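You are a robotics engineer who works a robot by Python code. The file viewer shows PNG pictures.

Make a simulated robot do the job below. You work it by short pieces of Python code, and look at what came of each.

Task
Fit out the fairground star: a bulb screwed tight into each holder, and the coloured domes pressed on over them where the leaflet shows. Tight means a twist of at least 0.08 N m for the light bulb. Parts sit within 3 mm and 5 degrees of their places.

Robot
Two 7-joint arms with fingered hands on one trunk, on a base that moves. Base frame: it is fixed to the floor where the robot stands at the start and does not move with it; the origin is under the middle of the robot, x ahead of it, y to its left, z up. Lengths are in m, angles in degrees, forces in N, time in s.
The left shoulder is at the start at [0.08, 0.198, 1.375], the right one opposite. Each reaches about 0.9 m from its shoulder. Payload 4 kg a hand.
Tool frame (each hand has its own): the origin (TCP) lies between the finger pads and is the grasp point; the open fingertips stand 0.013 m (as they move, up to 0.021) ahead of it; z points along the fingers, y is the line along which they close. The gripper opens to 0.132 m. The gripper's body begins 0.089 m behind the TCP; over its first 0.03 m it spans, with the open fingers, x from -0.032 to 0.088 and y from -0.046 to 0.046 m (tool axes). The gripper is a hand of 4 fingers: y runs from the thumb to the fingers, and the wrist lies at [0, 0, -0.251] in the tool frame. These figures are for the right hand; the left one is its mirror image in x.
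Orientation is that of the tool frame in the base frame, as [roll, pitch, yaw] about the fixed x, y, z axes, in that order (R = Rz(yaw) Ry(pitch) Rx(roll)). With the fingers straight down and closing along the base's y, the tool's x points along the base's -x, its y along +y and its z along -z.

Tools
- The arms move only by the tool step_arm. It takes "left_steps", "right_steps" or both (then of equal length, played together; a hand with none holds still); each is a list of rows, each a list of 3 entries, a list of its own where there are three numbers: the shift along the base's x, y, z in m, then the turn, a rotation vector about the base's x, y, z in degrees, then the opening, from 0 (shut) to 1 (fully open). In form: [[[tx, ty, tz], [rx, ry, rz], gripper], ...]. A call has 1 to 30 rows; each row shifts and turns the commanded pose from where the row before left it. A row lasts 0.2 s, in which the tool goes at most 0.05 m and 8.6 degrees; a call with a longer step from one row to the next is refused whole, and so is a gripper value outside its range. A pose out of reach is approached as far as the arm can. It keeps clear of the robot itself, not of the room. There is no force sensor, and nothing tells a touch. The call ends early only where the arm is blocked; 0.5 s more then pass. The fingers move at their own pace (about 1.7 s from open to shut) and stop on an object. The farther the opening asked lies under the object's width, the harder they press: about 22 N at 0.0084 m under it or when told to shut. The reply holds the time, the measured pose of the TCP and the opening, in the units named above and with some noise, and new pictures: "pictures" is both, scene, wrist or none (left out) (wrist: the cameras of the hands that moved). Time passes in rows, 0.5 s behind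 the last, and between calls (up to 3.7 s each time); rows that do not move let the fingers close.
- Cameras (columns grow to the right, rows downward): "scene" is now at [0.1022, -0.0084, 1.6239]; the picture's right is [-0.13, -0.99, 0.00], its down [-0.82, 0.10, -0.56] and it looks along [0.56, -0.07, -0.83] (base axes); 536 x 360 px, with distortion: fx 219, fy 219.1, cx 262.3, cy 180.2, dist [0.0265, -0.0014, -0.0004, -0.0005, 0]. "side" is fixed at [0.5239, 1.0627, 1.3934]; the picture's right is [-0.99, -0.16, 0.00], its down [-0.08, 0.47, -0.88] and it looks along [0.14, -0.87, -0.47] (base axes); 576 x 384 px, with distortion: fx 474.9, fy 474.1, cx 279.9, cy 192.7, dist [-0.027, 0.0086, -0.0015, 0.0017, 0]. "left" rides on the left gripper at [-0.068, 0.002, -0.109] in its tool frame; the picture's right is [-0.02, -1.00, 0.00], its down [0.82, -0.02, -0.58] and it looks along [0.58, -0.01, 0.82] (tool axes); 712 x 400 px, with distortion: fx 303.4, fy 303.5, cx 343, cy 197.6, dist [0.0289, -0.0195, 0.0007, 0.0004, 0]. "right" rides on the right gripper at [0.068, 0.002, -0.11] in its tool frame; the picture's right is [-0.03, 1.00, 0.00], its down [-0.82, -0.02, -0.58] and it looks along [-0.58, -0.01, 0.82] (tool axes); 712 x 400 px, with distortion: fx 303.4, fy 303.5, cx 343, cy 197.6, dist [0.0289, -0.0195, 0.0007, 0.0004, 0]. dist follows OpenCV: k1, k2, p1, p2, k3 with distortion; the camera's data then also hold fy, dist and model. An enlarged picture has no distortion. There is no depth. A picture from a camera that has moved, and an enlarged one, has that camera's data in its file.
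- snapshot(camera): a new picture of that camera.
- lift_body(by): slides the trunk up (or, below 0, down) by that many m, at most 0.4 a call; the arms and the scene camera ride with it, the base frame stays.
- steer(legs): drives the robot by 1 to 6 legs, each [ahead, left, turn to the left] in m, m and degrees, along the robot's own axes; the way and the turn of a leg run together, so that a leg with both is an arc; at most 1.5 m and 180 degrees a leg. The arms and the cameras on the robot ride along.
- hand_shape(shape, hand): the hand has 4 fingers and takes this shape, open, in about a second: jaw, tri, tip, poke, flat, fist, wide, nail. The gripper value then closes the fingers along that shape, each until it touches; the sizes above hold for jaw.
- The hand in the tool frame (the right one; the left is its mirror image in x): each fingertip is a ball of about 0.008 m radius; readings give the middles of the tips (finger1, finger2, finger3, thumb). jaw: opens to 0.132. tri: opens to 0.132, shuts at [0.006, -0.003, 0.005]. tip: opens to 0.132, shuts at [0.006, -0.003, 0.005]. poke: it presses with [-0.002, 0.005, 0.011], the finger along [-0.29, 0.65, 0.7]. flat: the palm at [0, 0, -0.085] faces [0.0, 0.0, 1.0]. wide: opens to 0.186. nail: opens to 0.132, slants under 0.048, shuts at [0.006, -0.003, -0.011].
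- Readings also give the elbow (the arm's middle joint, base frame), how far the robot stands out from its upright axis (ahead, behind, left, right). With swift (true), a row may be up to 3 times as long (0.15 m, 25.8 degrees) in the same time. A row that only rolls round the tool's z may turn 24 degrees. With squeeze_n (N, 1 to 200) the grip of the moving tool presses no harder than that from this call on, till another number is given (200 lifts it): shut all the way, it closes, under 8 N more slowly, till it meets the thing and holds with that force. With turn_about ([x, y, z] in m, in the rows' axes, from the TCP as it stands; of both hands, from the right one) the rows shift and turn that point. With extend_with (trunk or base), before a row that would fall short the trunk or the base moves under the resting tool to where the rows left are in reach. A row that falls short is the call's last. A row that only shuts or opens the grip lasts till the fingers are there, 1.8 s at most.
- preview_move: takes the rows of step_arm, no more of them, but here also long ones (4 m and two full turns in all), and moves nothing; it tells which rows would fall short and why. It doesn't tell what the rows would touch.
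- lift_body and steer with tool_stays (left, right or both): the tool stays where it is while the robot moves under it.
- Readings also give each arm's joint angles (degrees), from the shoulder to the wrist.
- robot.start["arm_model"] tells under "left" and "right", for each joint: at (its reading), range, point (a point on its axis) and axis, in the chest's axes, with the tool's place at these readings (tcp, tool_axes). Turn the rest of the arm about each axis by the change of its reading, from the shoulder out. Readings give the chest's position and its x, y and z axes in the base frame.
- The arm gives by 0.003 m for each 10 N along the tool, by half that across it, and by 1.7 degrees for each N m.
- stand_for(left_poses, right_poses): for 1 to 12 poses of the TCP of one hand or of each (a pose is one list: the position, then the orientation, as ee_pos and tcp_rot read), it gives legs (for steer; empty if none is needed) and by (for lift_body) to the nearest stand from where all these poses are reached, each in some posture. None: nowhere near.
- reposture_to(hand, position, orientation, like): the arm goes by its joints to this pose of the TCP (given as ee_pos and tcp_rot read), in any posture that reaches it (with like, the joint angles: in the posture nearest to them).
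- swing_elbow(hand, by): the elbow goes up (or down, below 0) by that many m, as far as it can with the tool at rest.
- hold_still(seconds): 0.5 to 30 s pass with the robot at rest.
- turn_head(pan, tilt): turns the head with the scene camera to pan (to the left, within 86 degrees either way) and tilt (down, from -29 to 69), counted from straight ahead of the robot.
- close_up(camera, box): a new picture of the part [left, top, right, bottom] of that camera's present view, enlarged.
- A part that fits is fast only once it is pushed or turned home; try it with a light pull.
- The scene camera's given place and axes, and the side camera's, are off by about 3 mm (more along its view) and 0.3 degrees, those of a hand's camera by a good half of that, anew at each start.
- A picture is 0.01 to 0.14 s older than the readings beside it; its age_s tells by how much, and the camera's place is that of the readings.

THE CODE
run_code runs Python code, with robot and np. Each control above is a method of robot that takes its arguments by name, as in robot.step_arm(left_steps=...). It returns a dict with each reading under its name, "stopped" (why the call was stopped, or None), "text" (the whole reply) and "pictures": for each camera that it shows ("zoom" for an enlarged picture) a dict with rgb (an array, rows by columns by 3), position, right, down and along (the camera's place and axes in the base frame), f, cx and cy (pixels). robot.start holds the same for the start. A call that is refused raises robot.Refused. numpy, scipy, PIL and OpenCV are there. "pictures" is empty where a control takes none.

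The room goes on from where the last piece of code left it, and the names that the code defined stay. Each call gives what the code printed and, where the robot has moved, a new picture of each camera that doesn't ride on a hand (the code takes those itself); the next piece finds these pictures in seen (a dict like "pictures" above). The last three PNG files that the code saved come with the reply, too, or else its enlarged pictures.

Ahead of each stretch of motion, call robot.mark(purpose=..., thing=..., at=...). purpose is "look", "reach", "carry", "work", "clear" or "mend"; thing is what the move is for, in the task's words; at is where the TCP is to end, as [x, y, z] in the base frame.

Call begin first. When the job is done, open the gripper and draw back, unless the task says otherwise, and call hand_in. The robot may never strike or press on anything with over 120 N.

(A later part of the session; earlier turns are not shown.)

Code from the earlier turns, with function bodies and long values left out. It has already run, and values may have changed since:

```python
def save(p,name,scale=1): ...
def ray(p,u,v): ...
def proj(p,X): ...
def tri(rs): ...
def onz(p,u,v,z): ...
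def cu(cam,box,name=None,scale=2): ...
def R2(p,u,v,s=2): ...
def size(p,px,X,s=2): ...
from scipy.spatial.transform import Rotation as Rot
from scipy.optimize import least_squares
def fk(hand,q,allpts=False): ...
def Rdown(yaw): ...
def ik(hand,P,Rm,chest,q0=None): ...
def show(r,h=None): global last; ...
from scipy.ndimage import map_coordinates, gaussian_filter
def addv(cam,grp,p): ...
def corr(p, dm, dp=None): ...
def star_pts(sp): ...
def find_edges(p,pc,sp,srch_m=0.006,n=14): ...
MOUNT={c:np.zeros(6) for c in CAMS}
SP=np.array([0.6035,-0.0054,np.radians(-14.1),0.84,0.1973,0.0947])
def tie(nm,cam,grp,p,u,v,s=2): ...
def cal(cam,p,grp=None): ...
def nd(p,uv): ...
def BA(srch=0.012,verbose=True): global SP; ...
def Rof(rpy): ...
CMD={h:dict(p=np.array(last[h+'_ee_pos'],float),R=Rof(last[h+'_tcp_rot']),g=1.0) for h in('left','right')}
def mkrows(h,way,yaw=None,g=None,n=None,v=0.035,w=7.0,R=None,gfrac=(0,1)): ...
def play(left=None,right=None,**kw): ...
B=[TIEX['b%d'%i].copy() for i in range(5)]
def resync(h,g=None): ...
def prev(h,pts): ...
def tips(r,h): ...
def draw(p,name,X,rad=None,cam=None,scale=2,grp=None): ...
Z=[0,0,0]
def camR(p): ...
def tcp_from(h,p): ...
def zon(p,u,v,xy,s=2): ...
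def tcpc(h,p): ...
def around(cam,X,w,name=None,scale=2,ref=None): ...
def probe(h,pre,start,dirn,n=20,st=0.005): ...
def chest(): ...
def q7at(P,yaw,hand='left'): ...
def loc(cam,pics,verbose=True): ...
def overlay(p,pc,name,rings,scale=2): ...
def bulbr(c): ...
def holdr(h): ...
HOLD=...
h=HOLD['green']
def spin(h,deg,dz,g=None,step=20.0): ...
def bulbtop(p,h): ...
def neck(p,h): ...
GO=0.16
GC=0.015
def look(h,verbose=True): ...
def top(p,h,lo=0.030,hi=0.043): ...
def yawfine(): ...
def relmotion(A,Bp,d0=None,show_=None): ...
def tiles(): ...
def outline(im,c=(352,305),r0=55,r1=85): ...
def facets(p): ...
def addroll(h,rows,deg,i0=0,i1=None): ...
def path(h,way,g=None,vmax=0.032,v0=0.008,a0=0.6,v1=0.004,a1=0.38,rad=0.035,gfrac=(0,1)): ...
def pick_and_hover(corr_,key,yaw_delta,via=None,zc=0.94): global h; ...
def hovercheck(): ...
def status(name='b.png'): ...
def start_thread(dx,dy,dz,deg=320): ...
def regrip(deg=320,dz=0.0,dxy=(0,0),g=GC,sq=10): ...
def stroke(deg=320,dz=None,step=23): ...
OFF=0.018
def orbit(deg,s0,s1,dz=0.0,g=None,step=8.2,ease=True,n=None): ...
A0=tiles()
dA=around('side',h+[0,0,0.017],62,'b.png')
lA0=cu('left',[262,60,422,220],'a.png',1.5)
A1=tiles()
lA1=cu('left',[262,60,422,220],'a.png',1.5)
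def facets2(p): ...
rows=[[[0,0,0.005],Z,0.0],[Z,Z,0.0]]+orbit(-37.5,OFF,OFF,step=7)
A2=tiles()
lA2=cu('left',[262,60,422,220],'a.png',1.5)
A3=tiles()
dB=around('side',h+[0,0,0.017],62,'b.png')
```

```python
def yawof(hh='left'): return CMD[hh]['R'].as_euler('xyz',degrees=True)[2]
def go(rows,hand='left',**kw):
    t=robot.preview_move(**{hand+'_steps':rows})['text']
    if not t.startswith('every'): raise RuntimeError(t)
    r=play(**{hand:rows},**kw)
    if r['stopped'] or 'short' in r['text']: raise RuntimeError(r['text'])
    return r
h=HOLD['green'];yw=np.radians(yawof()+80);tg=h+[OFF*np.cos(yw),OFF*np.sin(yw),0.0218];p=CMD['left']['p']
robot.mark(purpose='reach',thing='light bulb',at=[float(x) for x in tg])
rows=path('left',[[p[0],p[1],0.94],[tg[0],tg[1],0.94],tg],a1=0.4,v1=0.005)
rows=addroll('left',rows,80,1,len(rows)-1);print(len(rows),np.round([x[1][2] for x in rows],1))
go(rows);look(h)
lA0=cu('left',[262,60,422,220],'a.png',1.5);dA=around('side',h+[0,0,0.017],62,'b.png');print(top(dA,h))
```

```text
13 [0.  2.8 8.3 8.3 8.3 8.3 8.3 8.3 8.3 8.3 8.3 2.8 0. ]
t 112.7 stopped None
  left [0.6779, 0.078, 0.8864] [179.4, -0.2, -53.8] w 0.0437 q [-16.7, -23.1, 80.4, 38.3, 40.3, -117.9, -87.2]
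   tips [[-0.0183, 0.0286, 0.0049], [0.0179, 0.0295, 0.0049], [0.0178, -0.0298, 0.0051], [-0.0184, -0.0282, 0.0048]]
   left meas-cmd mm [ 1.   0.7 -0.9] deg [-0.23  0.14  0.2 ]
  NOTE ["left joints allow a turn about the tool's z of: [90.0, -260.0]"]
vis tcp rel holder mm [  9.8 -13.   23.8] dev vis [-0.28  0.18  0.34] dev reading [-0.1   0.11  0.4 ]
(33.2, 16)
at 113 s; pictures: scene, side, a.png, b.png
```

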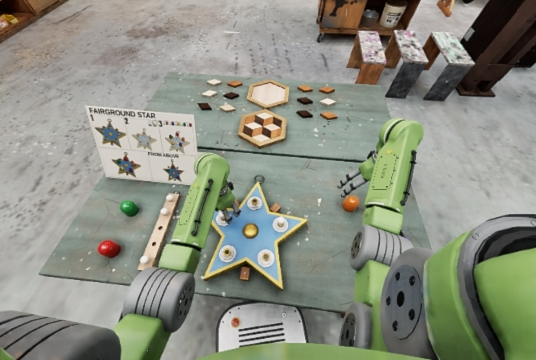

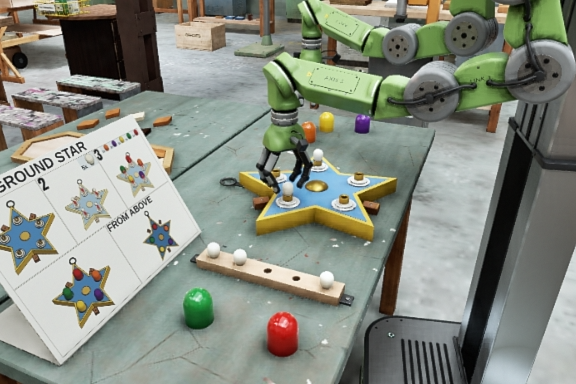

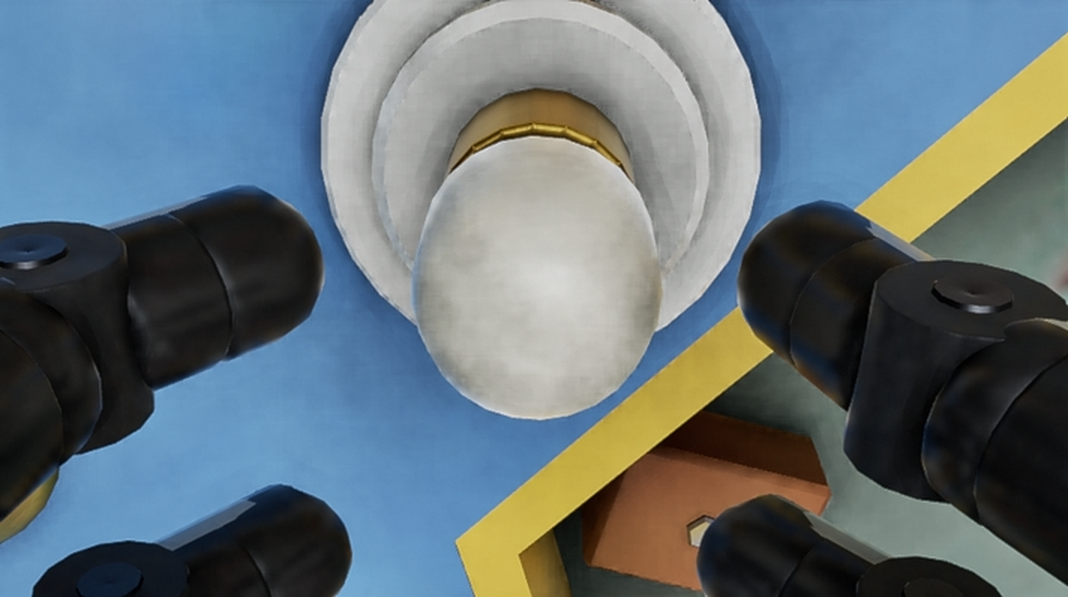

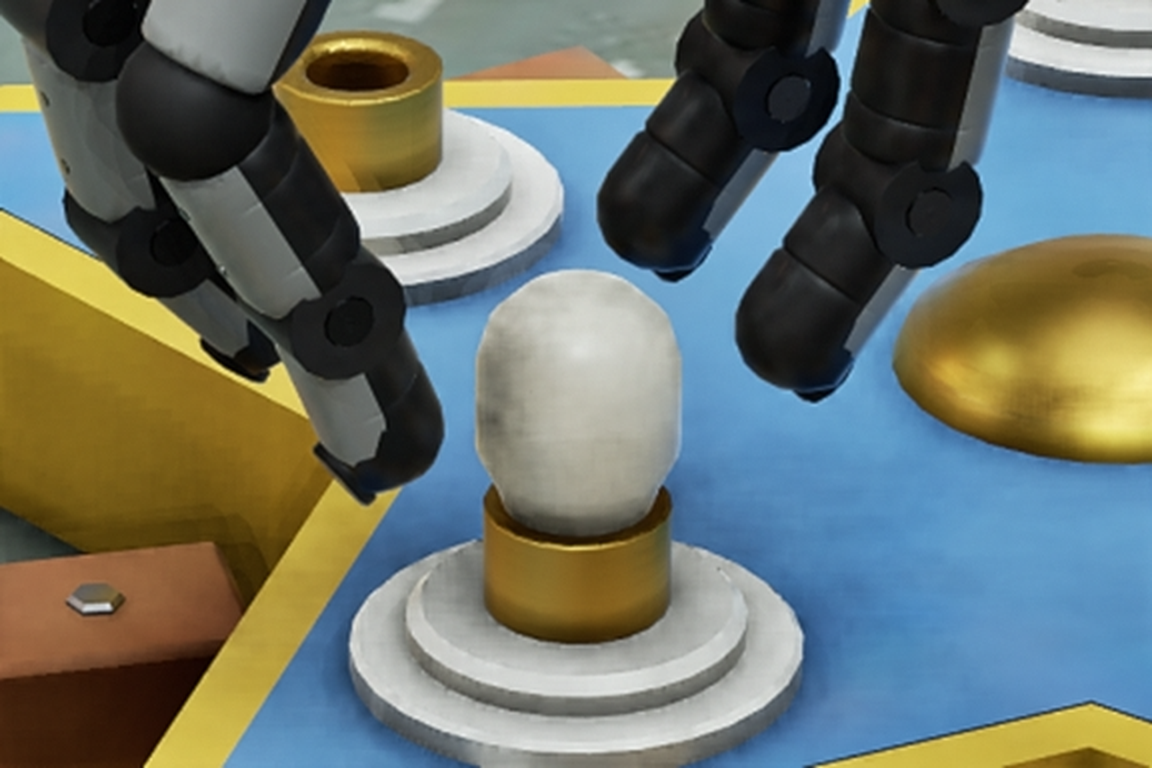

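```python
def finish(deg,dz=0.0,pre=None):
    robot.mark(purpose='work',thing='light bulb',at=[float(x) for x in CMD['left']['p']])
    rows=(pre or [])+[[Z,Z,0.0],[Z,Z,0.0],[Z,Z,0.0]]+orbit(-deg,OFF,OFF,dz=dz,g=0.0,step=8)
    go(rows,squeeze_n=17)
    A=tiles();look(h);cu('left',[262,60,422,220],'a.png',1.5);d=around('side',h+[0,0,0.017],62);print('held',top(d,h),neck(d,h))
    return A
def letgo(A):
    robot.mark(purpose='clear',thing='light bulb',at=[float(x) for x in CMD['left']['p']+[0,0,0.05]])
    play([[Z,Z,0.3]])
    relmotion(A,tiles());look(h);d=around('side',h+[0,0,0.017],62,'b.png');print('free',top(d,h),neck(d,h))
A=finish(30,pre=[[[0.0003,-0.0005,-0.001],Z,0.24]]);letgo(A)
```

```text
t 115.6 stopped None
  left [0.6685, 0.0739, 0.8859] [179.4, 0.1, -83.5] w 0.0165 q [-17.9, -23.7, 77.8, 43.0, 41.4, -120.5, -114.2]
   tips [[-0.0181, 0.0155, 0.0032], [0.0171, 0.0053, 0.005], [0.0182, -0.0049, 0.004], [-0.0193, -0.0184, 0.0041]]
   left meas-cmd mm [ 0.   0.4 -0.4] deg [0.17 0.27 0.5 ]
  NOTE ["left joints allow a turn about the tool's z of: [60.0, -290.0]"]
vis tcp rel holder mm [  1.3 -17.6  22.3] dev vis [0.06 0.34 0.62] dev reading [0.27 0.3  0.74]
held (33.2, 48) [(-6.65, 27), (-4.55, 8), (-1.7, 7)]
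t 116.8 stopped None
  left [0.6686, 0.0738, 0.8861] [179.4, 0.3, -83.8] w 0.0413 q [-18.0, -23.5, 77.7, 42.9, 41.4, -120.6, -114.5]
   tips [[-0.0179, 0.0285, 0.005], [0.0177, 0.0256, 0.0055], [0.018, -0.0269, 0.0052], [-0.0189, -0.0287, 0.0052]]
   left meas-cmd mm [ 0.1  0.3 -0.2] deg [0.37 0.29 0.2 ]
  NOTE ["left joints allow a turn about the tool's z of: [60.0, -290.0]"]
n 227 shift mm [ 1.02 -0.2   0.19] rot deg [ 0.048  0.076 -0.356] sd [0.026 0.01  0.006] med res 0.6267691140393605
vis tcp rel holder mm [  1.7 -17.7  22.4] dev vis [0.11 0.39 0.26] dev reading [0.26 0.4  0.32]
free (33.2, 22) [(-6.65, 26), (-4.55, 7), (-1.75, 7)]
at 117 s; pictures: scene, side, a.png, b.png
```

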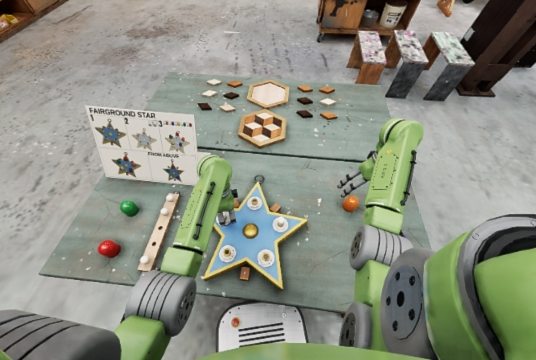

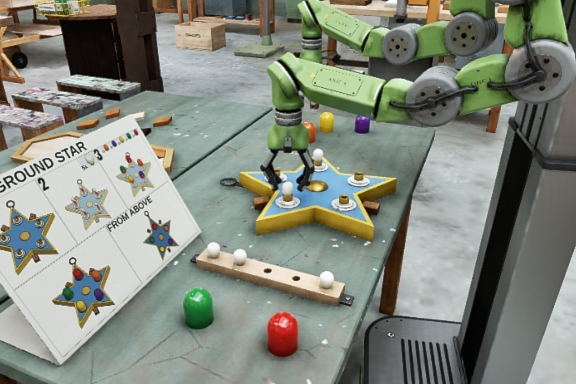

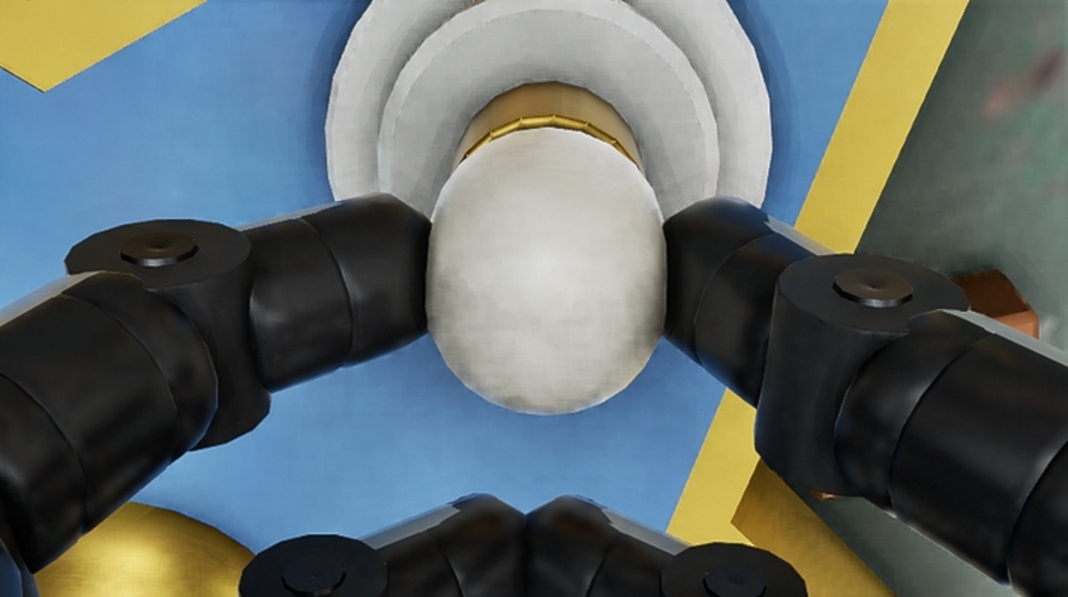

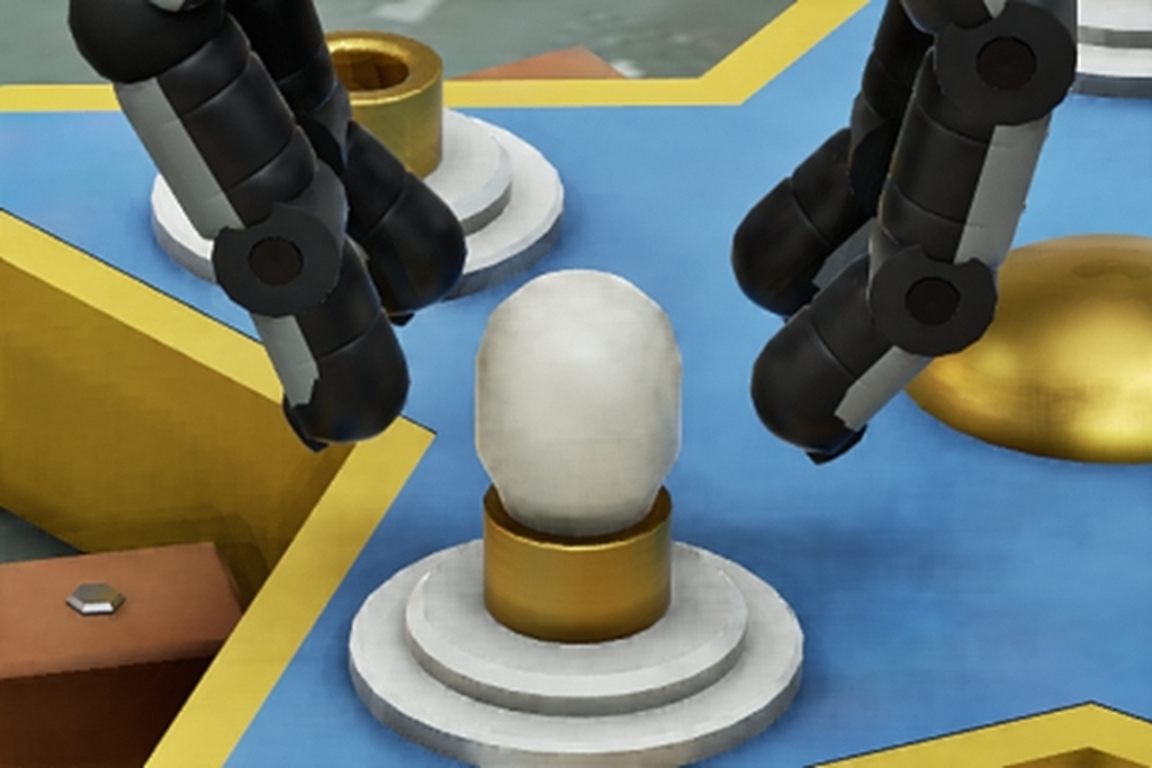

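```python
def bulb_in_rack(l):
    im=np.asarray(l['rgb'],float);g=gaussian_filter(im[...,0]-im[...,2],1.0);c=(352,288);ang=np.radians(np.arange(20,161,2.0));rs=np.arange(55,105,0.2)
    for it in range(2):
        P=[]
        for a in ang:
            v=map_coordinates(g,[c[1]+rs*np.sin(a),c[0]+rs*np.cos(a)],order=1);i=np.argmax(np.gradient(v));P.append([c[0]+rs[i]*np.cos(a),c[1]+rs[i]*np.sin(a)])
        P=np.array(P);s=least_squares(lambda x:np.hypot(P[:,0]-x[0],P[:,1]-x[1])-x[2],[*c,79],loss='cauchy',f_scale=0.7);c=s.x[:2]
    return s.x
def to_rack(b,roll,via=None,swift=False,**kw):
    p=CMD['left']['p'];tg=[b[0],b[1],0.8432]
    robot.mark(purpose='reach',thing='light bulb',at=[float(x) for x in tg])
    rows=path('left',[[p[0],p[1],0.94]]+(via or [])+[[b[0],b[1],0.925],tg],g=0.22,gfrac=(0.3,0.7),**kw)
    rows=addroll('left',rows,roll,1,len(rows)-3);print(len(rows),max(x[1][2] for x in rows))
    go(rows,**({'swift':True} if swift else {}))
    pl=robot.snapshot(camera='left')['pictures']['left'];t=tcpc('left',pl);print('tcp-bulb mm',np.round((t-b)*1000,1))
    l=cu('left',[262,60,422,220],'a.png',1.5);x=bulb_in_rack(l)
    print('bulb px',np.round(x,1),'du',round(x[0]-352.5,1),'bottom-ref',round(x[1]+x[2]-371.5,1))
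    around('side',b,70,'b.png')
to_rack(B[0],-14-yawof())
```

```text
16 6.56234316868554
t 121.0 stopped None
  left [0.7854, 0.3018, 0.842] [179.7, 0.1, -13.9] w 0.0296 q [12.2, 13.0, 51.1, 20.2, 31.8, -101.8, -84.4]
   tips [[-0.0177, 0.023, 0.0043], [0.0181, 0.0235, 0.005], [0.0178, -0.0221, 0.0043], [-0.0177, -0.0225, 0.005]]
   left meas-cmd mm [-0.7 -0.5 -1.2] deg [-0.14 -0.17  0.1 ]
  NOTE ["left joints allow a turn about the tool's z of: [90.0, -260.0]"]
tcp-bulb mm [-0.4  0.1  5.1]
bulb px [349.9 302.5  76.4] du -2.6 bottom-ref 7.4
at 121 s; pictures: scene, side, a.png, b.png
```

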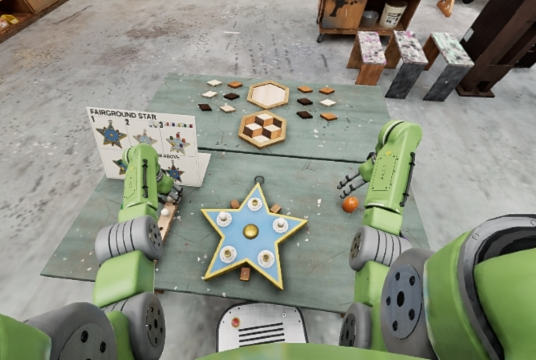

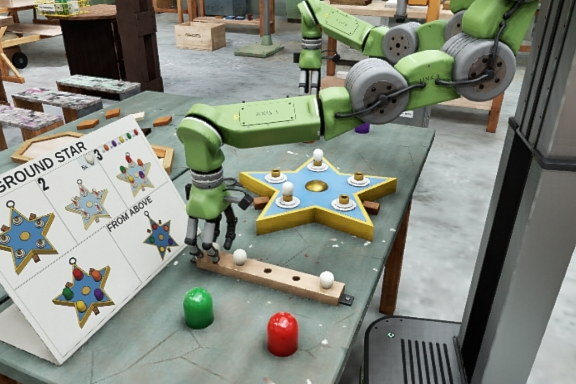

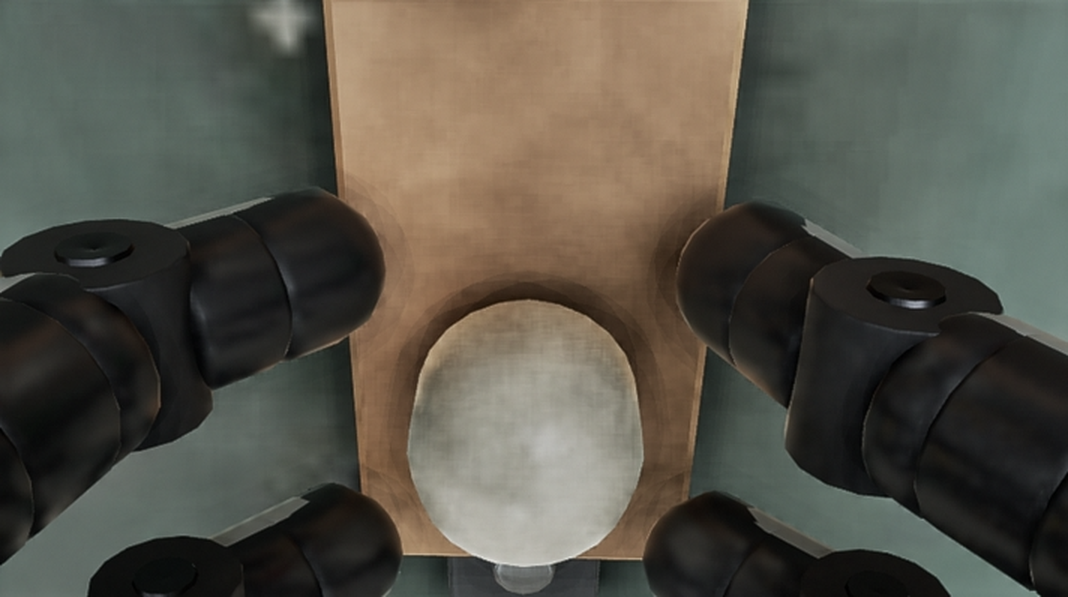

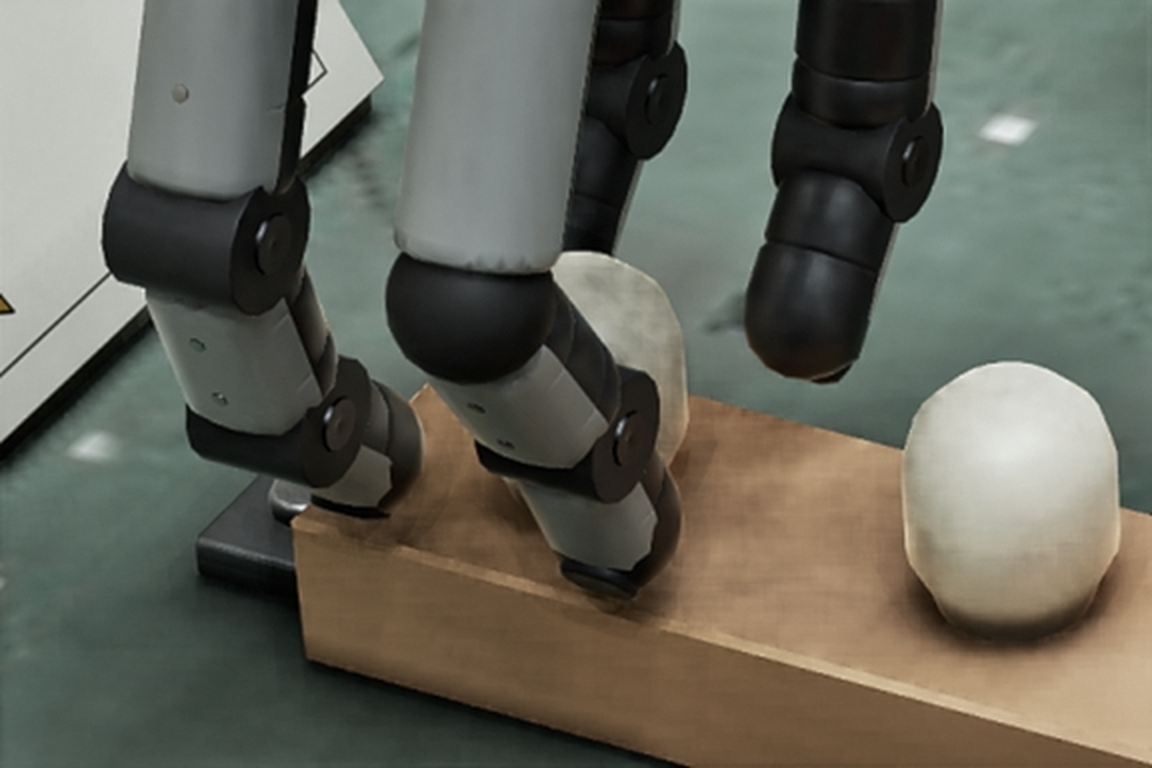

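```python
def pick_and_hover(corr_,key,yaw_delta,via=None,zc=0.94,vmax=0.035):
    global h
    h=HOLD[key]
    play([[list(corr_),Z,0.1],[Z,Z,GC]],squeeze_n=10)
    l=cu('left',[262,60,422,220]);print('gripped',facets(l))
    robot.mark(purpose='carry',thing='light bulb',at=[float(h[0]),float(h[1]),0.895])
    p=CMD['left']['p']
    rows=path('left',[[p[0],p[1],zc]]+(via or [])+[[h[0],h[1],zc],[h[0],h[1],0.9025]],vmax=vmax,v0=0.006,v1=0.005,a1=0.45)
    rows=addroll('left',rows,yaw_delta,4,len(rows)-1);mx=max(abs(x[1][2]) for x in rows);print(len(rows),mx)
    r=go(rows,**({'swift':True} if mx>8.5 else {}));print(r['chest position'])
pick_and_hover([0.0007,-0.0006,0.0003],'red',190)
t=hovercheck()
```

```text
t 122.7 stopped None
  left [0.7854, 0.3017, 0.8423] [179.7, 0.1, -13.9] w 0.0 q [12.2, 13.0, 51.2, 20.1, 31.8, -101.9, -84.4]
   tips [[-0.0177, 0.0058, 0.0044], [0.0176, 0.0057, 0.0049], [0.018, -0.0056, 0.0048], [-0.0182, -0.0054, 0.0047]]
   left meas-cmd mm [-1.4 -0.  -1.2] deg [-0.14 -0.17  0.1 ]
  NOTE ["left joints allow a turn about the tool's z of: [90.0, -260.0]"]
gripped (array([346.9647, 293.1709,  80.0534]), np.float64(-0.9501838290105349), np.float64(0.07969579625730262))
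17 17.81214731130754
t 127.0 stopped None
  left [0.7152, -0.0303, 0.9035] [179.9, -0.2, 175.9] w 0.0 q [-28.2, 0.8, 78.8, 10.2, 35.2, -109.4, 149.4]
   tips [[-0.0177, 0.0058, 0.0044], [0.0176, 0.0057, 0.0049], [0.0177, -0.0047, 0.0048], [-0.0175, -0.0051, 0.0051]]
   left meas-cmd mm [-0.3 -0.5  1. ] deg [ 0.24 -0.14 -0.1 ]
  NOTE ["left joints allow a turn about the tool's z of: [340.0, -20.0]"]
[0.2128, -0.0018, 1.3548]
vis tcp rel holder mm [-1.6 -0.8 38.6] dev vis [ 0.29 -0.04  0.02] dev reading [ 0.16 -0.15  0.13]
(array([347.5352, 294.3946,  80.66  ]), np.float64(1.4379908883985044), np.float64(0.07676251002542096)) [(-5.85, 22), (-4.3, 4), (3.2, 5), (4.15, 19), (6.95, 10), (9.7, 5), (13.7, 25)] (50.15, 12)
at 127 s; pictures: scene, side, b.png, a.png
```

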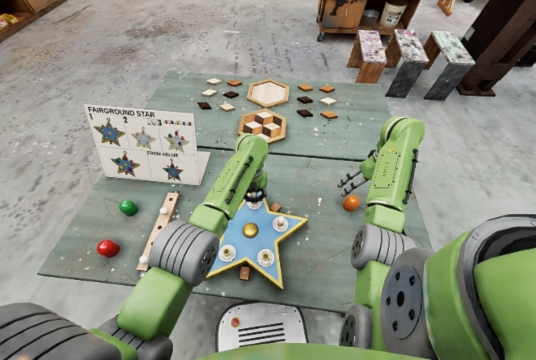

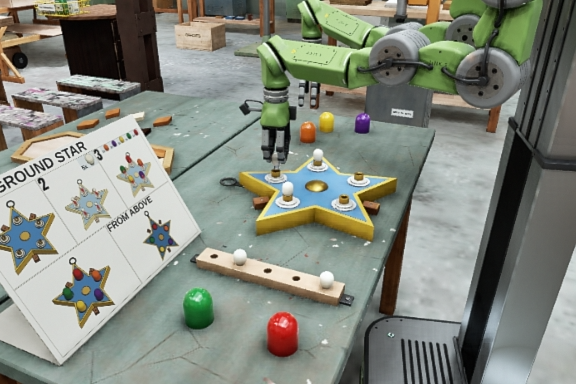

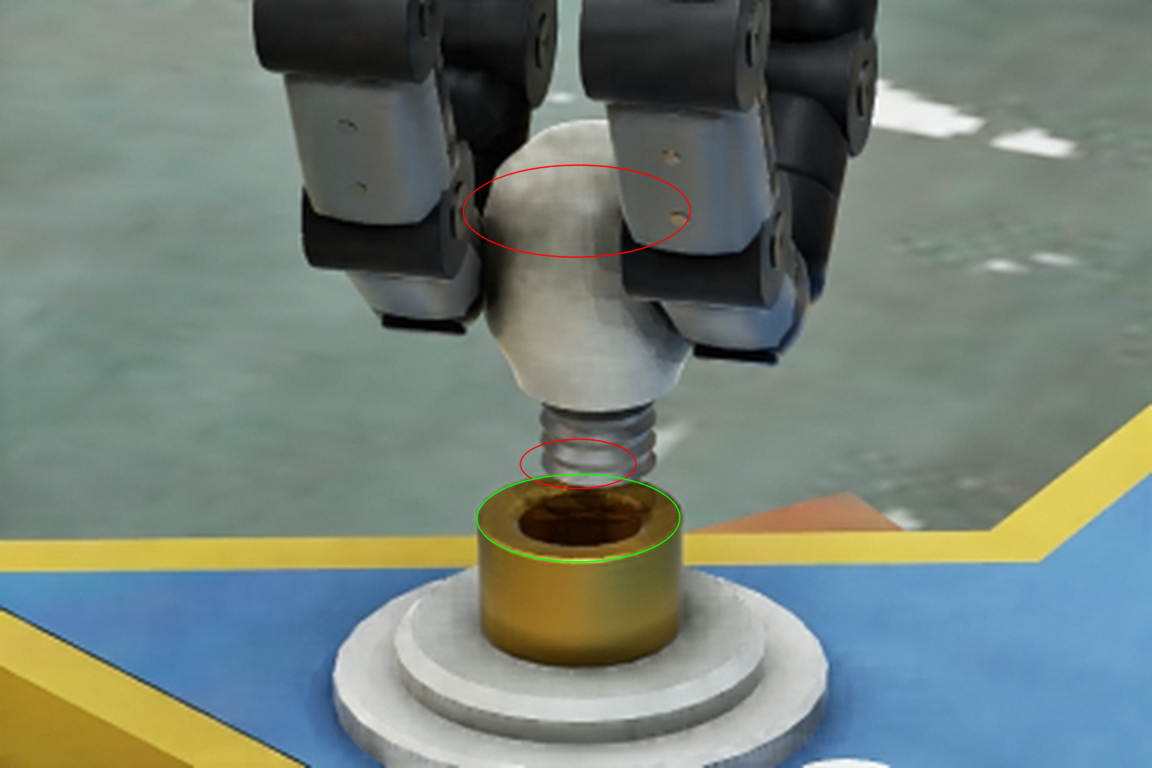

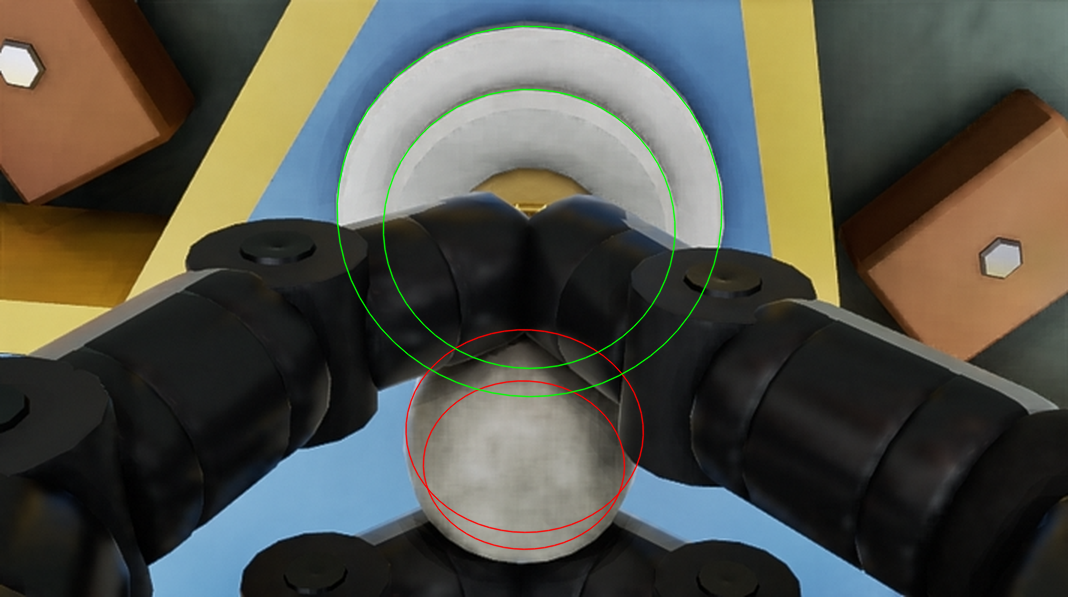

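```python
def start_thread(dx,dy,dz,deg=325):
    robot.mark(purpose='work',thing='light bulb',at=[float(h[0]),float(h[1]),0.887])
    rows=[[[dx*0.7,dy*0.7,dz*0.2],Z,GC],[[dx*0.3,dy*0.3,dz*0.3],Z,GC],[[0,0,dz*0.3],Z,GC],[[0,0,dz*0.2],Z,GC]]+spin('left',-deg,-0.0027*deg/360,step=23.4)
    go(rows)
start_thread(0.0021,-0.0003,-0.0100)
t=status()
```

```text
t 131.3 stopped None
  left [0.717, -0.03, 0.8905] [179.4, -0.5, -148.8] w 0.0 q [-28.0, 7.6, 44.6, 49.9, 46.3, -128.7, -164.5]
   tips [[-0.0177, 0.0058, 0.0044], [0.0176, 0.0057, 0.0049], [0.0177, -0.0047, 0.0048], [-0.0189, -0.0057, 0.0044]]
   left meas-cmd mm [-0.6  0.1  0.4] deg [0.39 0.4  0.2 ]
  NOTE ["left joints allow a turn about the tool's z of: [10.0, -350.0]"]
vis tcp rel holder mm [ 0.9 -0.5 26.1] dev vis [0.29 0.4  0.33] dev reading [0.37 0.26 0.39]
neck [(-6.05, 16), (-2.65, 23), (-0.15, 4), (1.7, 26)] top (38.15, 4) bulb px [350.8 294.9  81.3] facet phase -3.9 0.089
at 131 s; pictures: scene, side, b.png
```

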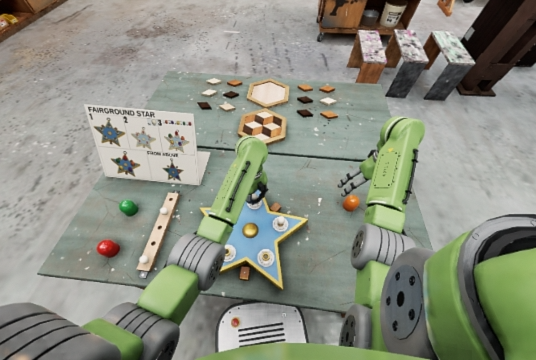

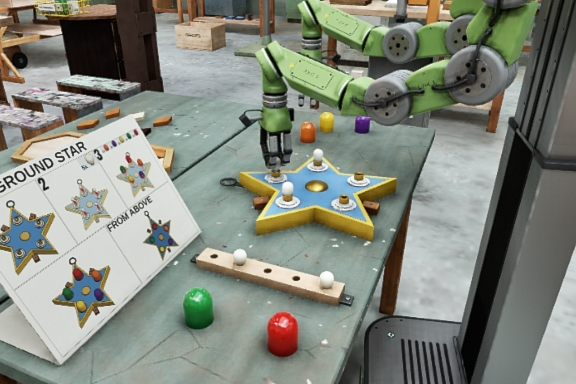

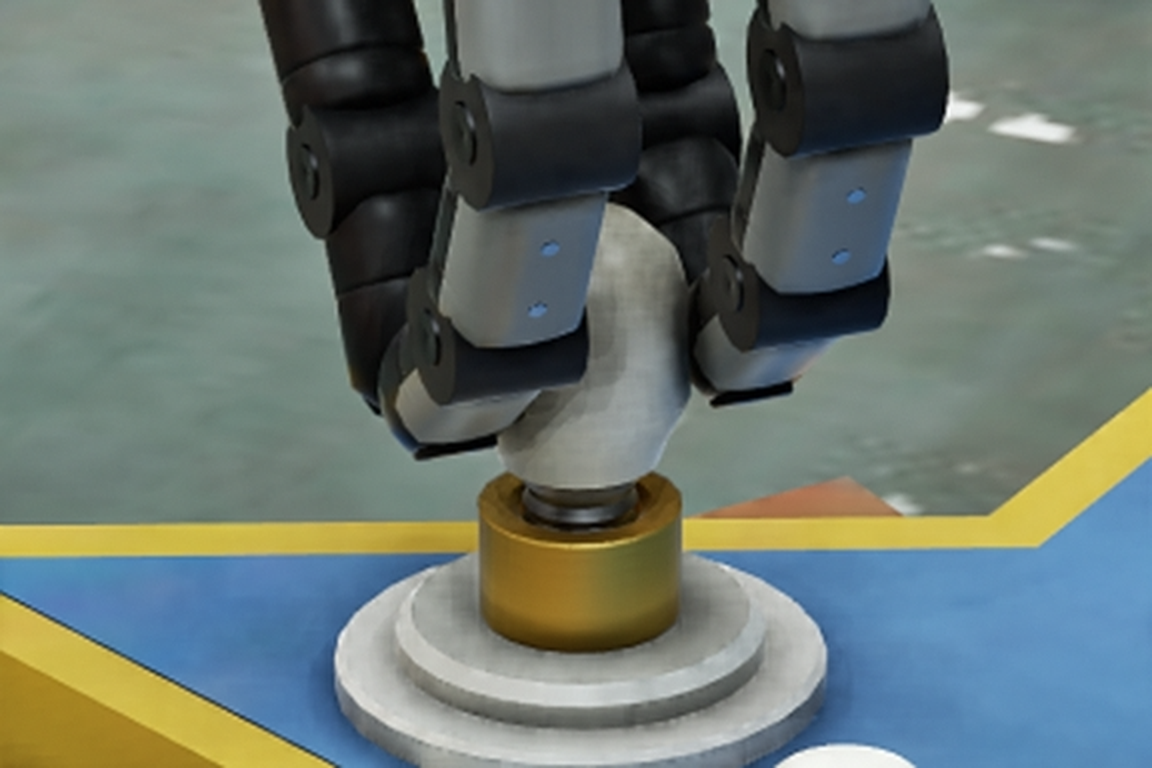

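```python
regrip(325,dz=0.0004,dxy=(-0.0005,0));stroke(325,step=23.4);t=status('a.png')
regrip(325);stroke(325,step=23.4);t=status()
```

```text
t 136.8 stopped None
  left [0.7173, -0.0294, 0.8891] [179.8, -0.6, 176.0] w 0.0 q [-27.9, 3.2, 79.0, 3.8, 33.0, -104.6, 147.0]
   tips [[-0.0177, 0.0058, 0.0044], [0.0176, 0.0057, 0.0049], [0.0178, -0.0072, 0.0055], [-0.0192, -0.0059, 0.0047]]
   left meas-cmd mm [ 0.2  0.7 -1.4] deg [ 0.37  0.25 -0.  ]
  NOTE ["left joints allow a turn about the tool's z of: [340.0, -20.0]"]
t 140.5 stopped None
  left [0.7169, -0.0304, 0.8867] [179.8, -0.5, -148.8] w 0.0 q [-27.9, 5.9, 49.0, 45.7, 44.6, -125.7, -166.5]
   tips [[-0.0177, 0.0058, 0.0044], [0.0178, 0.0055, 0.005], [0.0175, -0.006, 0.0046], [-0.0183, -0.0046, 0.0047]]
   left meas-cmd mm [-0.2 -0.3 -1.3] deg [0.04 0.2  0.2 ]
  NOTE ["left joints allow a turn about the tool's z of: [10.0, -350.0]"]
vis tcp rel holder mm [ 0.9 -0.4 23.3] dev vis [0.42 0.18 0.46] dev reading [0.07 0.14 0.39]
neck [(-6.05, 14), (-3.9, 9), (-2.25, 6), (-0.65, 25)] top (35.3, 4) bulb px [350.9 296.7  81.4] facet phase 1.2 0.087
t 146.0 stopped None
  left [0.7169, -0.0304, 0.8862] [-180.0, -0.7, 176.2] w 0.0 q [-27.9, 3.6, 79.9, 1.2, 32.3, -102.7, 146.1]
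   tips [[-0.0184, 0.0061, 0.0059], [0.0181, 0.0064, 0.0052], [0.0186, -0.0047, 0.0041], [-0.0183, -0.0046, 0.0047]]
   left meas-cmd mm [-0.2 -0.3 -1.8] deg [0.18 0.36 0.2 ]
  NOTE ["left joints allow a turn about the tool's z of: [340.0, -20.0]"]
t 149.4 stopped None
  left [0.717, -0.0302, 0.8835] [179.3, -0.3, -148.6] w 0.0 q [-28.1, 5.7, 50.5, 43.2, 43.4, -124.3, -167.2]
   tips [[-0.0184, 0.0061, 0.0059], [0.0181, 0.0064, 0.0052], [0.0186, -0.0047, 0.0041], [-0.0191, -0.0043, 0.0043]]
   left meas-cmd mm [-0.1 -0.1 -2.1] deg [0.57 0.28 0.4 ]
  NOTE ["left joints allow a turn about the tool's z of: [10.0, -350.0]"]
vis tcp rel holder mm [ 0.9 -0.6 20.6] dev vis [0.53 0.37 1.5 ] dev reading [0.56 0.18 0.49]
neck [(-6.1, 14), (-3.25, 10), (-1.75, 4), (-1.05, 4), (15.65, 6)] top (32.55, 5) bulb px [350.6 296.8  81.3] facet phase -6.4 0.086
at 149 s; pictures: scene, side, a.png, b.png
```

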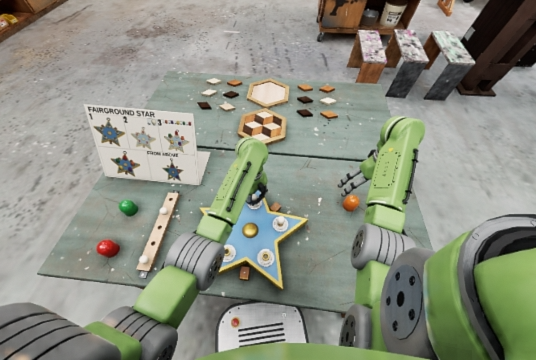

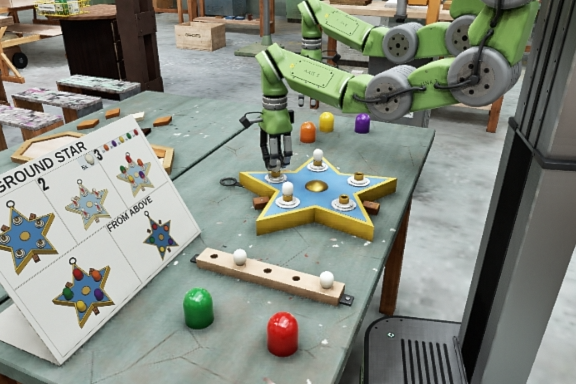

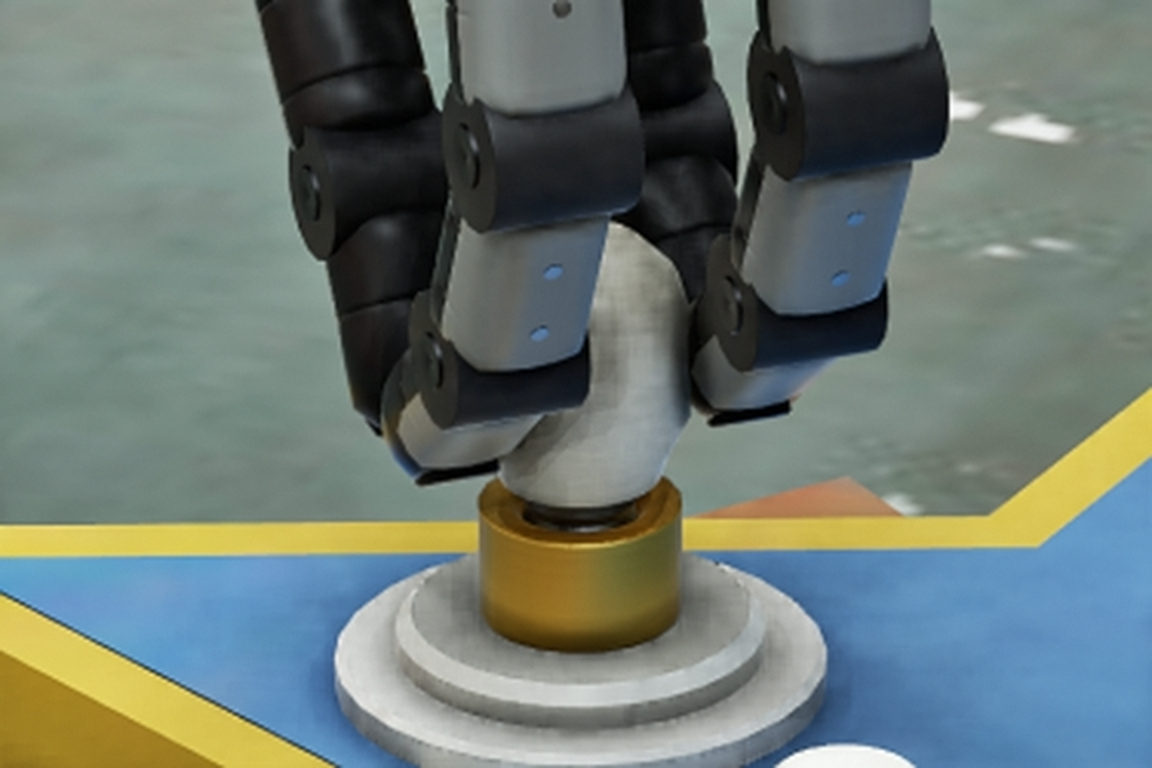

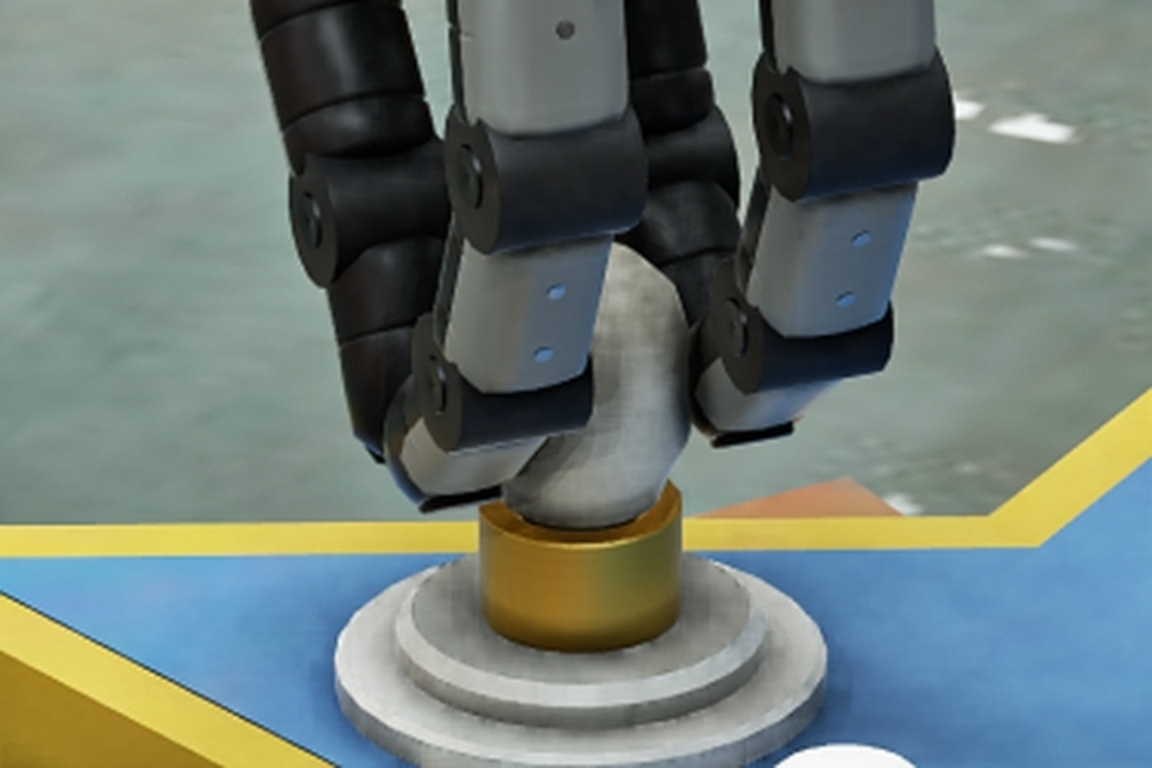

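```python
def to_pinch(back,dz,dxy=(0,0)):
    R0=CMD['left']['R'];rows=[[Z,Z,GO]]
    n=int(np.ceil((back-28)/23.0));ax=-R0.apply([0,0,1]);a=(back-28)/n
    rows+=[[[0,0,0],(ax*10).tolist(),0.22]]+[[[0,0,0],(ax*a).tolist(),0.29] for i in range(n)]
    CMD['left']['R']=Rot.from_rotvec(np.radians(ax*(10+a*n)))*R0
    o=orbit(18,0,OFF,dz=dz,g=0.29,n=3,ease=False);CMD['left']['R']=R0
    for x in o: x[0][0]+=dxy[0]/3;x[0][1]+=dxy[1]/3
    go(rows+o+[[Z,Z,0.0]],squeeze_n=17)
    look(h);cu('left',[262,60,422,220],'c.png',1.5)
def finish(deg,dz=0.0):
    rows=[[Z,Z,0.0]]+orbit(-deg,OFF,OFF,dz=dz,g=0.0,step=8.4)
    go(rows,squeeze_n=17)
    A=tiles();look(h);cu('left',[262,60,422,220],'a.png',1.5);d=around('side',h+[0,0,0.017],62);print('held',top(d,h),neck(d,h))
    return A
to_pinch(170,0.002,(-0.0004,0.0))
A=finish(150,dz=-0.0008)
```

```text
t 154.1 stopped None
  left [0.7334, -0.0241, 0.8861] [179.8, 0.2, 21.4] w 0.0161 q [-26.2, 5.1, 67.7, 17.8, 36.1, -110.3, -6.7]
   tips [[-0.0176, 0.0207, 0.0043], [0.0179, 0.0118, 0.0049], [0.0175, -0.01, 0.0046], [-0.0183, -0.0194, 0.0063]]
   left meas-cmd mm [-0.1 -0.4 -1.5] deg [-0.03 -0.16  0.4 ]
  NOTE ["left joints allow a turn about the tool's z of: [170.0, -180.0]"]
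vis tcp rel holder mm [16.2  7.6 22.2] dev vis [-0.16 -0.03  0.44] dev reading [-0.19  0.01  0.51]
t 158.4 stopped None
  left [0.7076, -0.0441, 0.8855] [179.7, 0.2, -128.3] w 0.0136 q [-30.2, 2.9, 56.0, 39.3, 41.7, -121.9, -146.0]
   tips [[-0.0184, 0.0185, 0.0046], [0.0183, 0.006, 0.0042], [0.0185, -0.004, 0.0044], [-0.0194, -0.0164, 0.0048]]
   left meas-cmd mm [ 2.2  0.  -1.3] deg [0.01 0.24 0.7 ]
  NOTE ["left joints allow a turn about the tool's z of: [30.0, -320.0]"]
vis tcp rel holder mm [ -8.6 -13.5  21.3] dev vis [-0.03  0.32  1.8 ] dev reading [0.1  0.14 0.86]
held (32.65, 13) [(-5.85, 19), (-4.05, 5), (-2.55, 5), (-1.0, 4)]
at 158 s; pictures: scene, side, c.png, a.png
```

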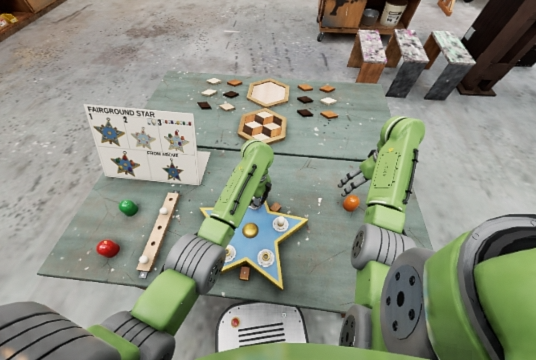

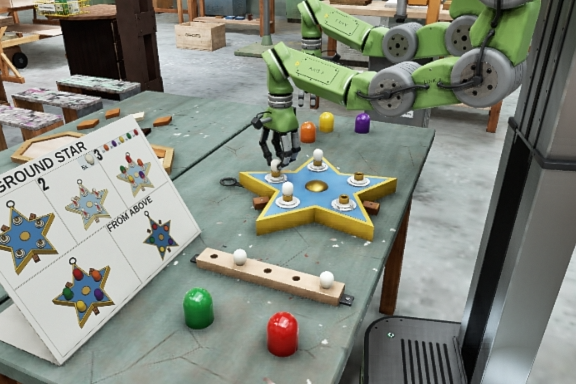

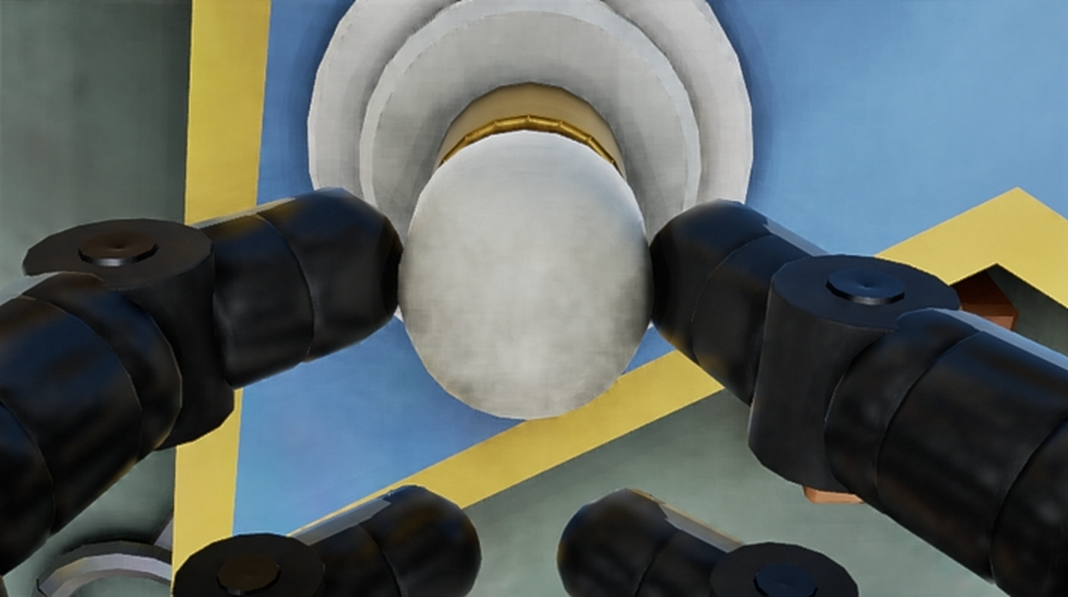

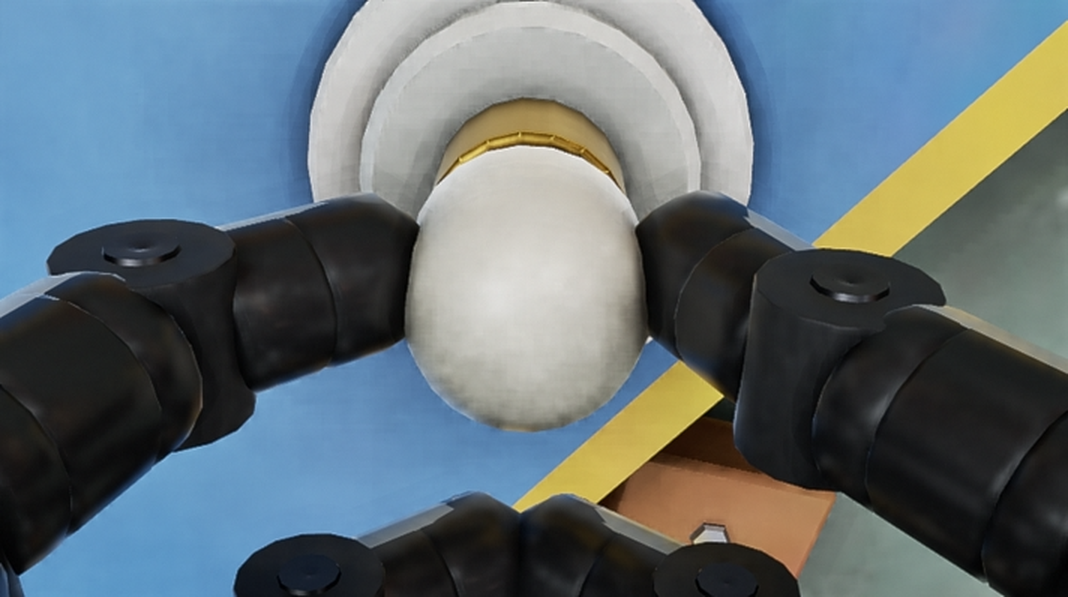

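```python
letgo(A)
def refit_star(verbose=True):
    global SP,HOLD
    pics=[('side',cu('side',[225,145,405,240])),('side',cu('side',[235,150,331,214])),('side',cu('side',[305,155,401,219])),('scene',cu('scene',[190,175,320,295]))]
    E=[]
    for cam,p in pics:
        pc=cal(cam,p);e=find_edges(p,pc,SP,0.007,n=20)
        if len(e)>3: E.append((cam,p,np.array([x[0] for x in e]),nd(p,[x[1] for x in e])))
    def f(x):
        P=star_pts([*x[:3],*SP[3:]]);res=[]
        for cam,p,ii,dd in E:
            q=corr(p,MOUNT[cam],x[3:9] if cam=='scene' else None);dv=dd@np.stack([q['right'],q['down'],q['along']])
            a=P[ii]-q['position'];b=P[(ii+1)%10]-q['position'];nn=np.cross(a,b);nn/=np.linalg.norm(nn,axis=1)[:,None]
            res.append((dv*nn).sum(1)*np.linalg.norm((a+b)/2,axis=1)/0.0003)
        res.append(x[3:9]/np.array([.001]*3+[np.radians(.1)]*3));return np.concatenate(res)
    s=least_squares(f,np.r_[SP[:3],np.zeros(6)],loss='soft_l1',x_scale=0.001)
    if verbose: print('star moved mm',np.round((s.x[:2]-SP[:2])*1000,2),'deg',round(np.degrees(s.x[2]-SP[2]),2),'n',len(s.fun),'rms',round(0.3*np.sqrt((s.fun[:-6]**2).mean()),2))
    SP=np.r_[s.x[:3],SP[3:]]
    HOLD={k:np.array([SP[0]+0.1117*np.cos(SP[2]+np.radians(72*i)),SP[1]+0.1117*np.sin(SP[2]+np.radians(72*i)),0.8655]) for i,k in enumerate(['red','green','yellow','purple','orange'])}
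    save(pics[0][1],'c.png',2)
SP0=SP.copy();refit_star();print(HOLD);h=HOLD['red']
d=around('side',h+[0,0,0.017],62);print('free',top(d,h),neck(d,h))
```

```text
t 159.8 stopped None
  left [0.7055, -0.044, 0.8851] [179.6, 0.3, -128.9] w 0.0404 q [-30.3, 3.1, 55.9, 39.2, 41.7, -122.0, -146.3]
   tips [[-0.0179, 0.0282, 0.0055], [0.0185, 0.027, 0.0047], [0.0181, -0.0267, 0.0053], [-0.0179, -0.028, 0.0049]]
   left meas-cmd mm [ 0.1  0.1 -1.7] deg [0.15 0.25 0.1 ]
  NOTE ["left joints allow a turn about the tool's z of: [30.0, -320.0]"]
n 146 shift mm [ 0.28 -1.7   0.41] rot deg [ 0.132  0.11  -1.485] sd [0.027 0.033 0.012] med res 6.568020192183749
vis tcp rel holder mm [-10.  -13.9  22. ] dev vis [0.13 0.36 0.36] dev reading [0.28 0.3  0.43]
free (32.65, 23) [(-5.85, 21), (-2.55, 5), (-0.85, 4)]
star moved mm [-0.05  0.07] deg -0.0 n 471 rms 0.09
{'red': array([ 0.7155, -0.0298,  0.8655]), 'green': array([0.6662, 0.0919, 0.8655]), 'yellow': array([0.5352, 0.0827, 0.8655]), 'purple': array([ 0.5035, -0.0447,  0.8655]), 'orange': array([ 0.6149, -0.1142,  0.8655])}
free (32.7, 23) [(-5.8, 21), (-2.55, 5), (-0.8, 4)]
at 160 s; pictures: scene, side, b.png, c.png
```

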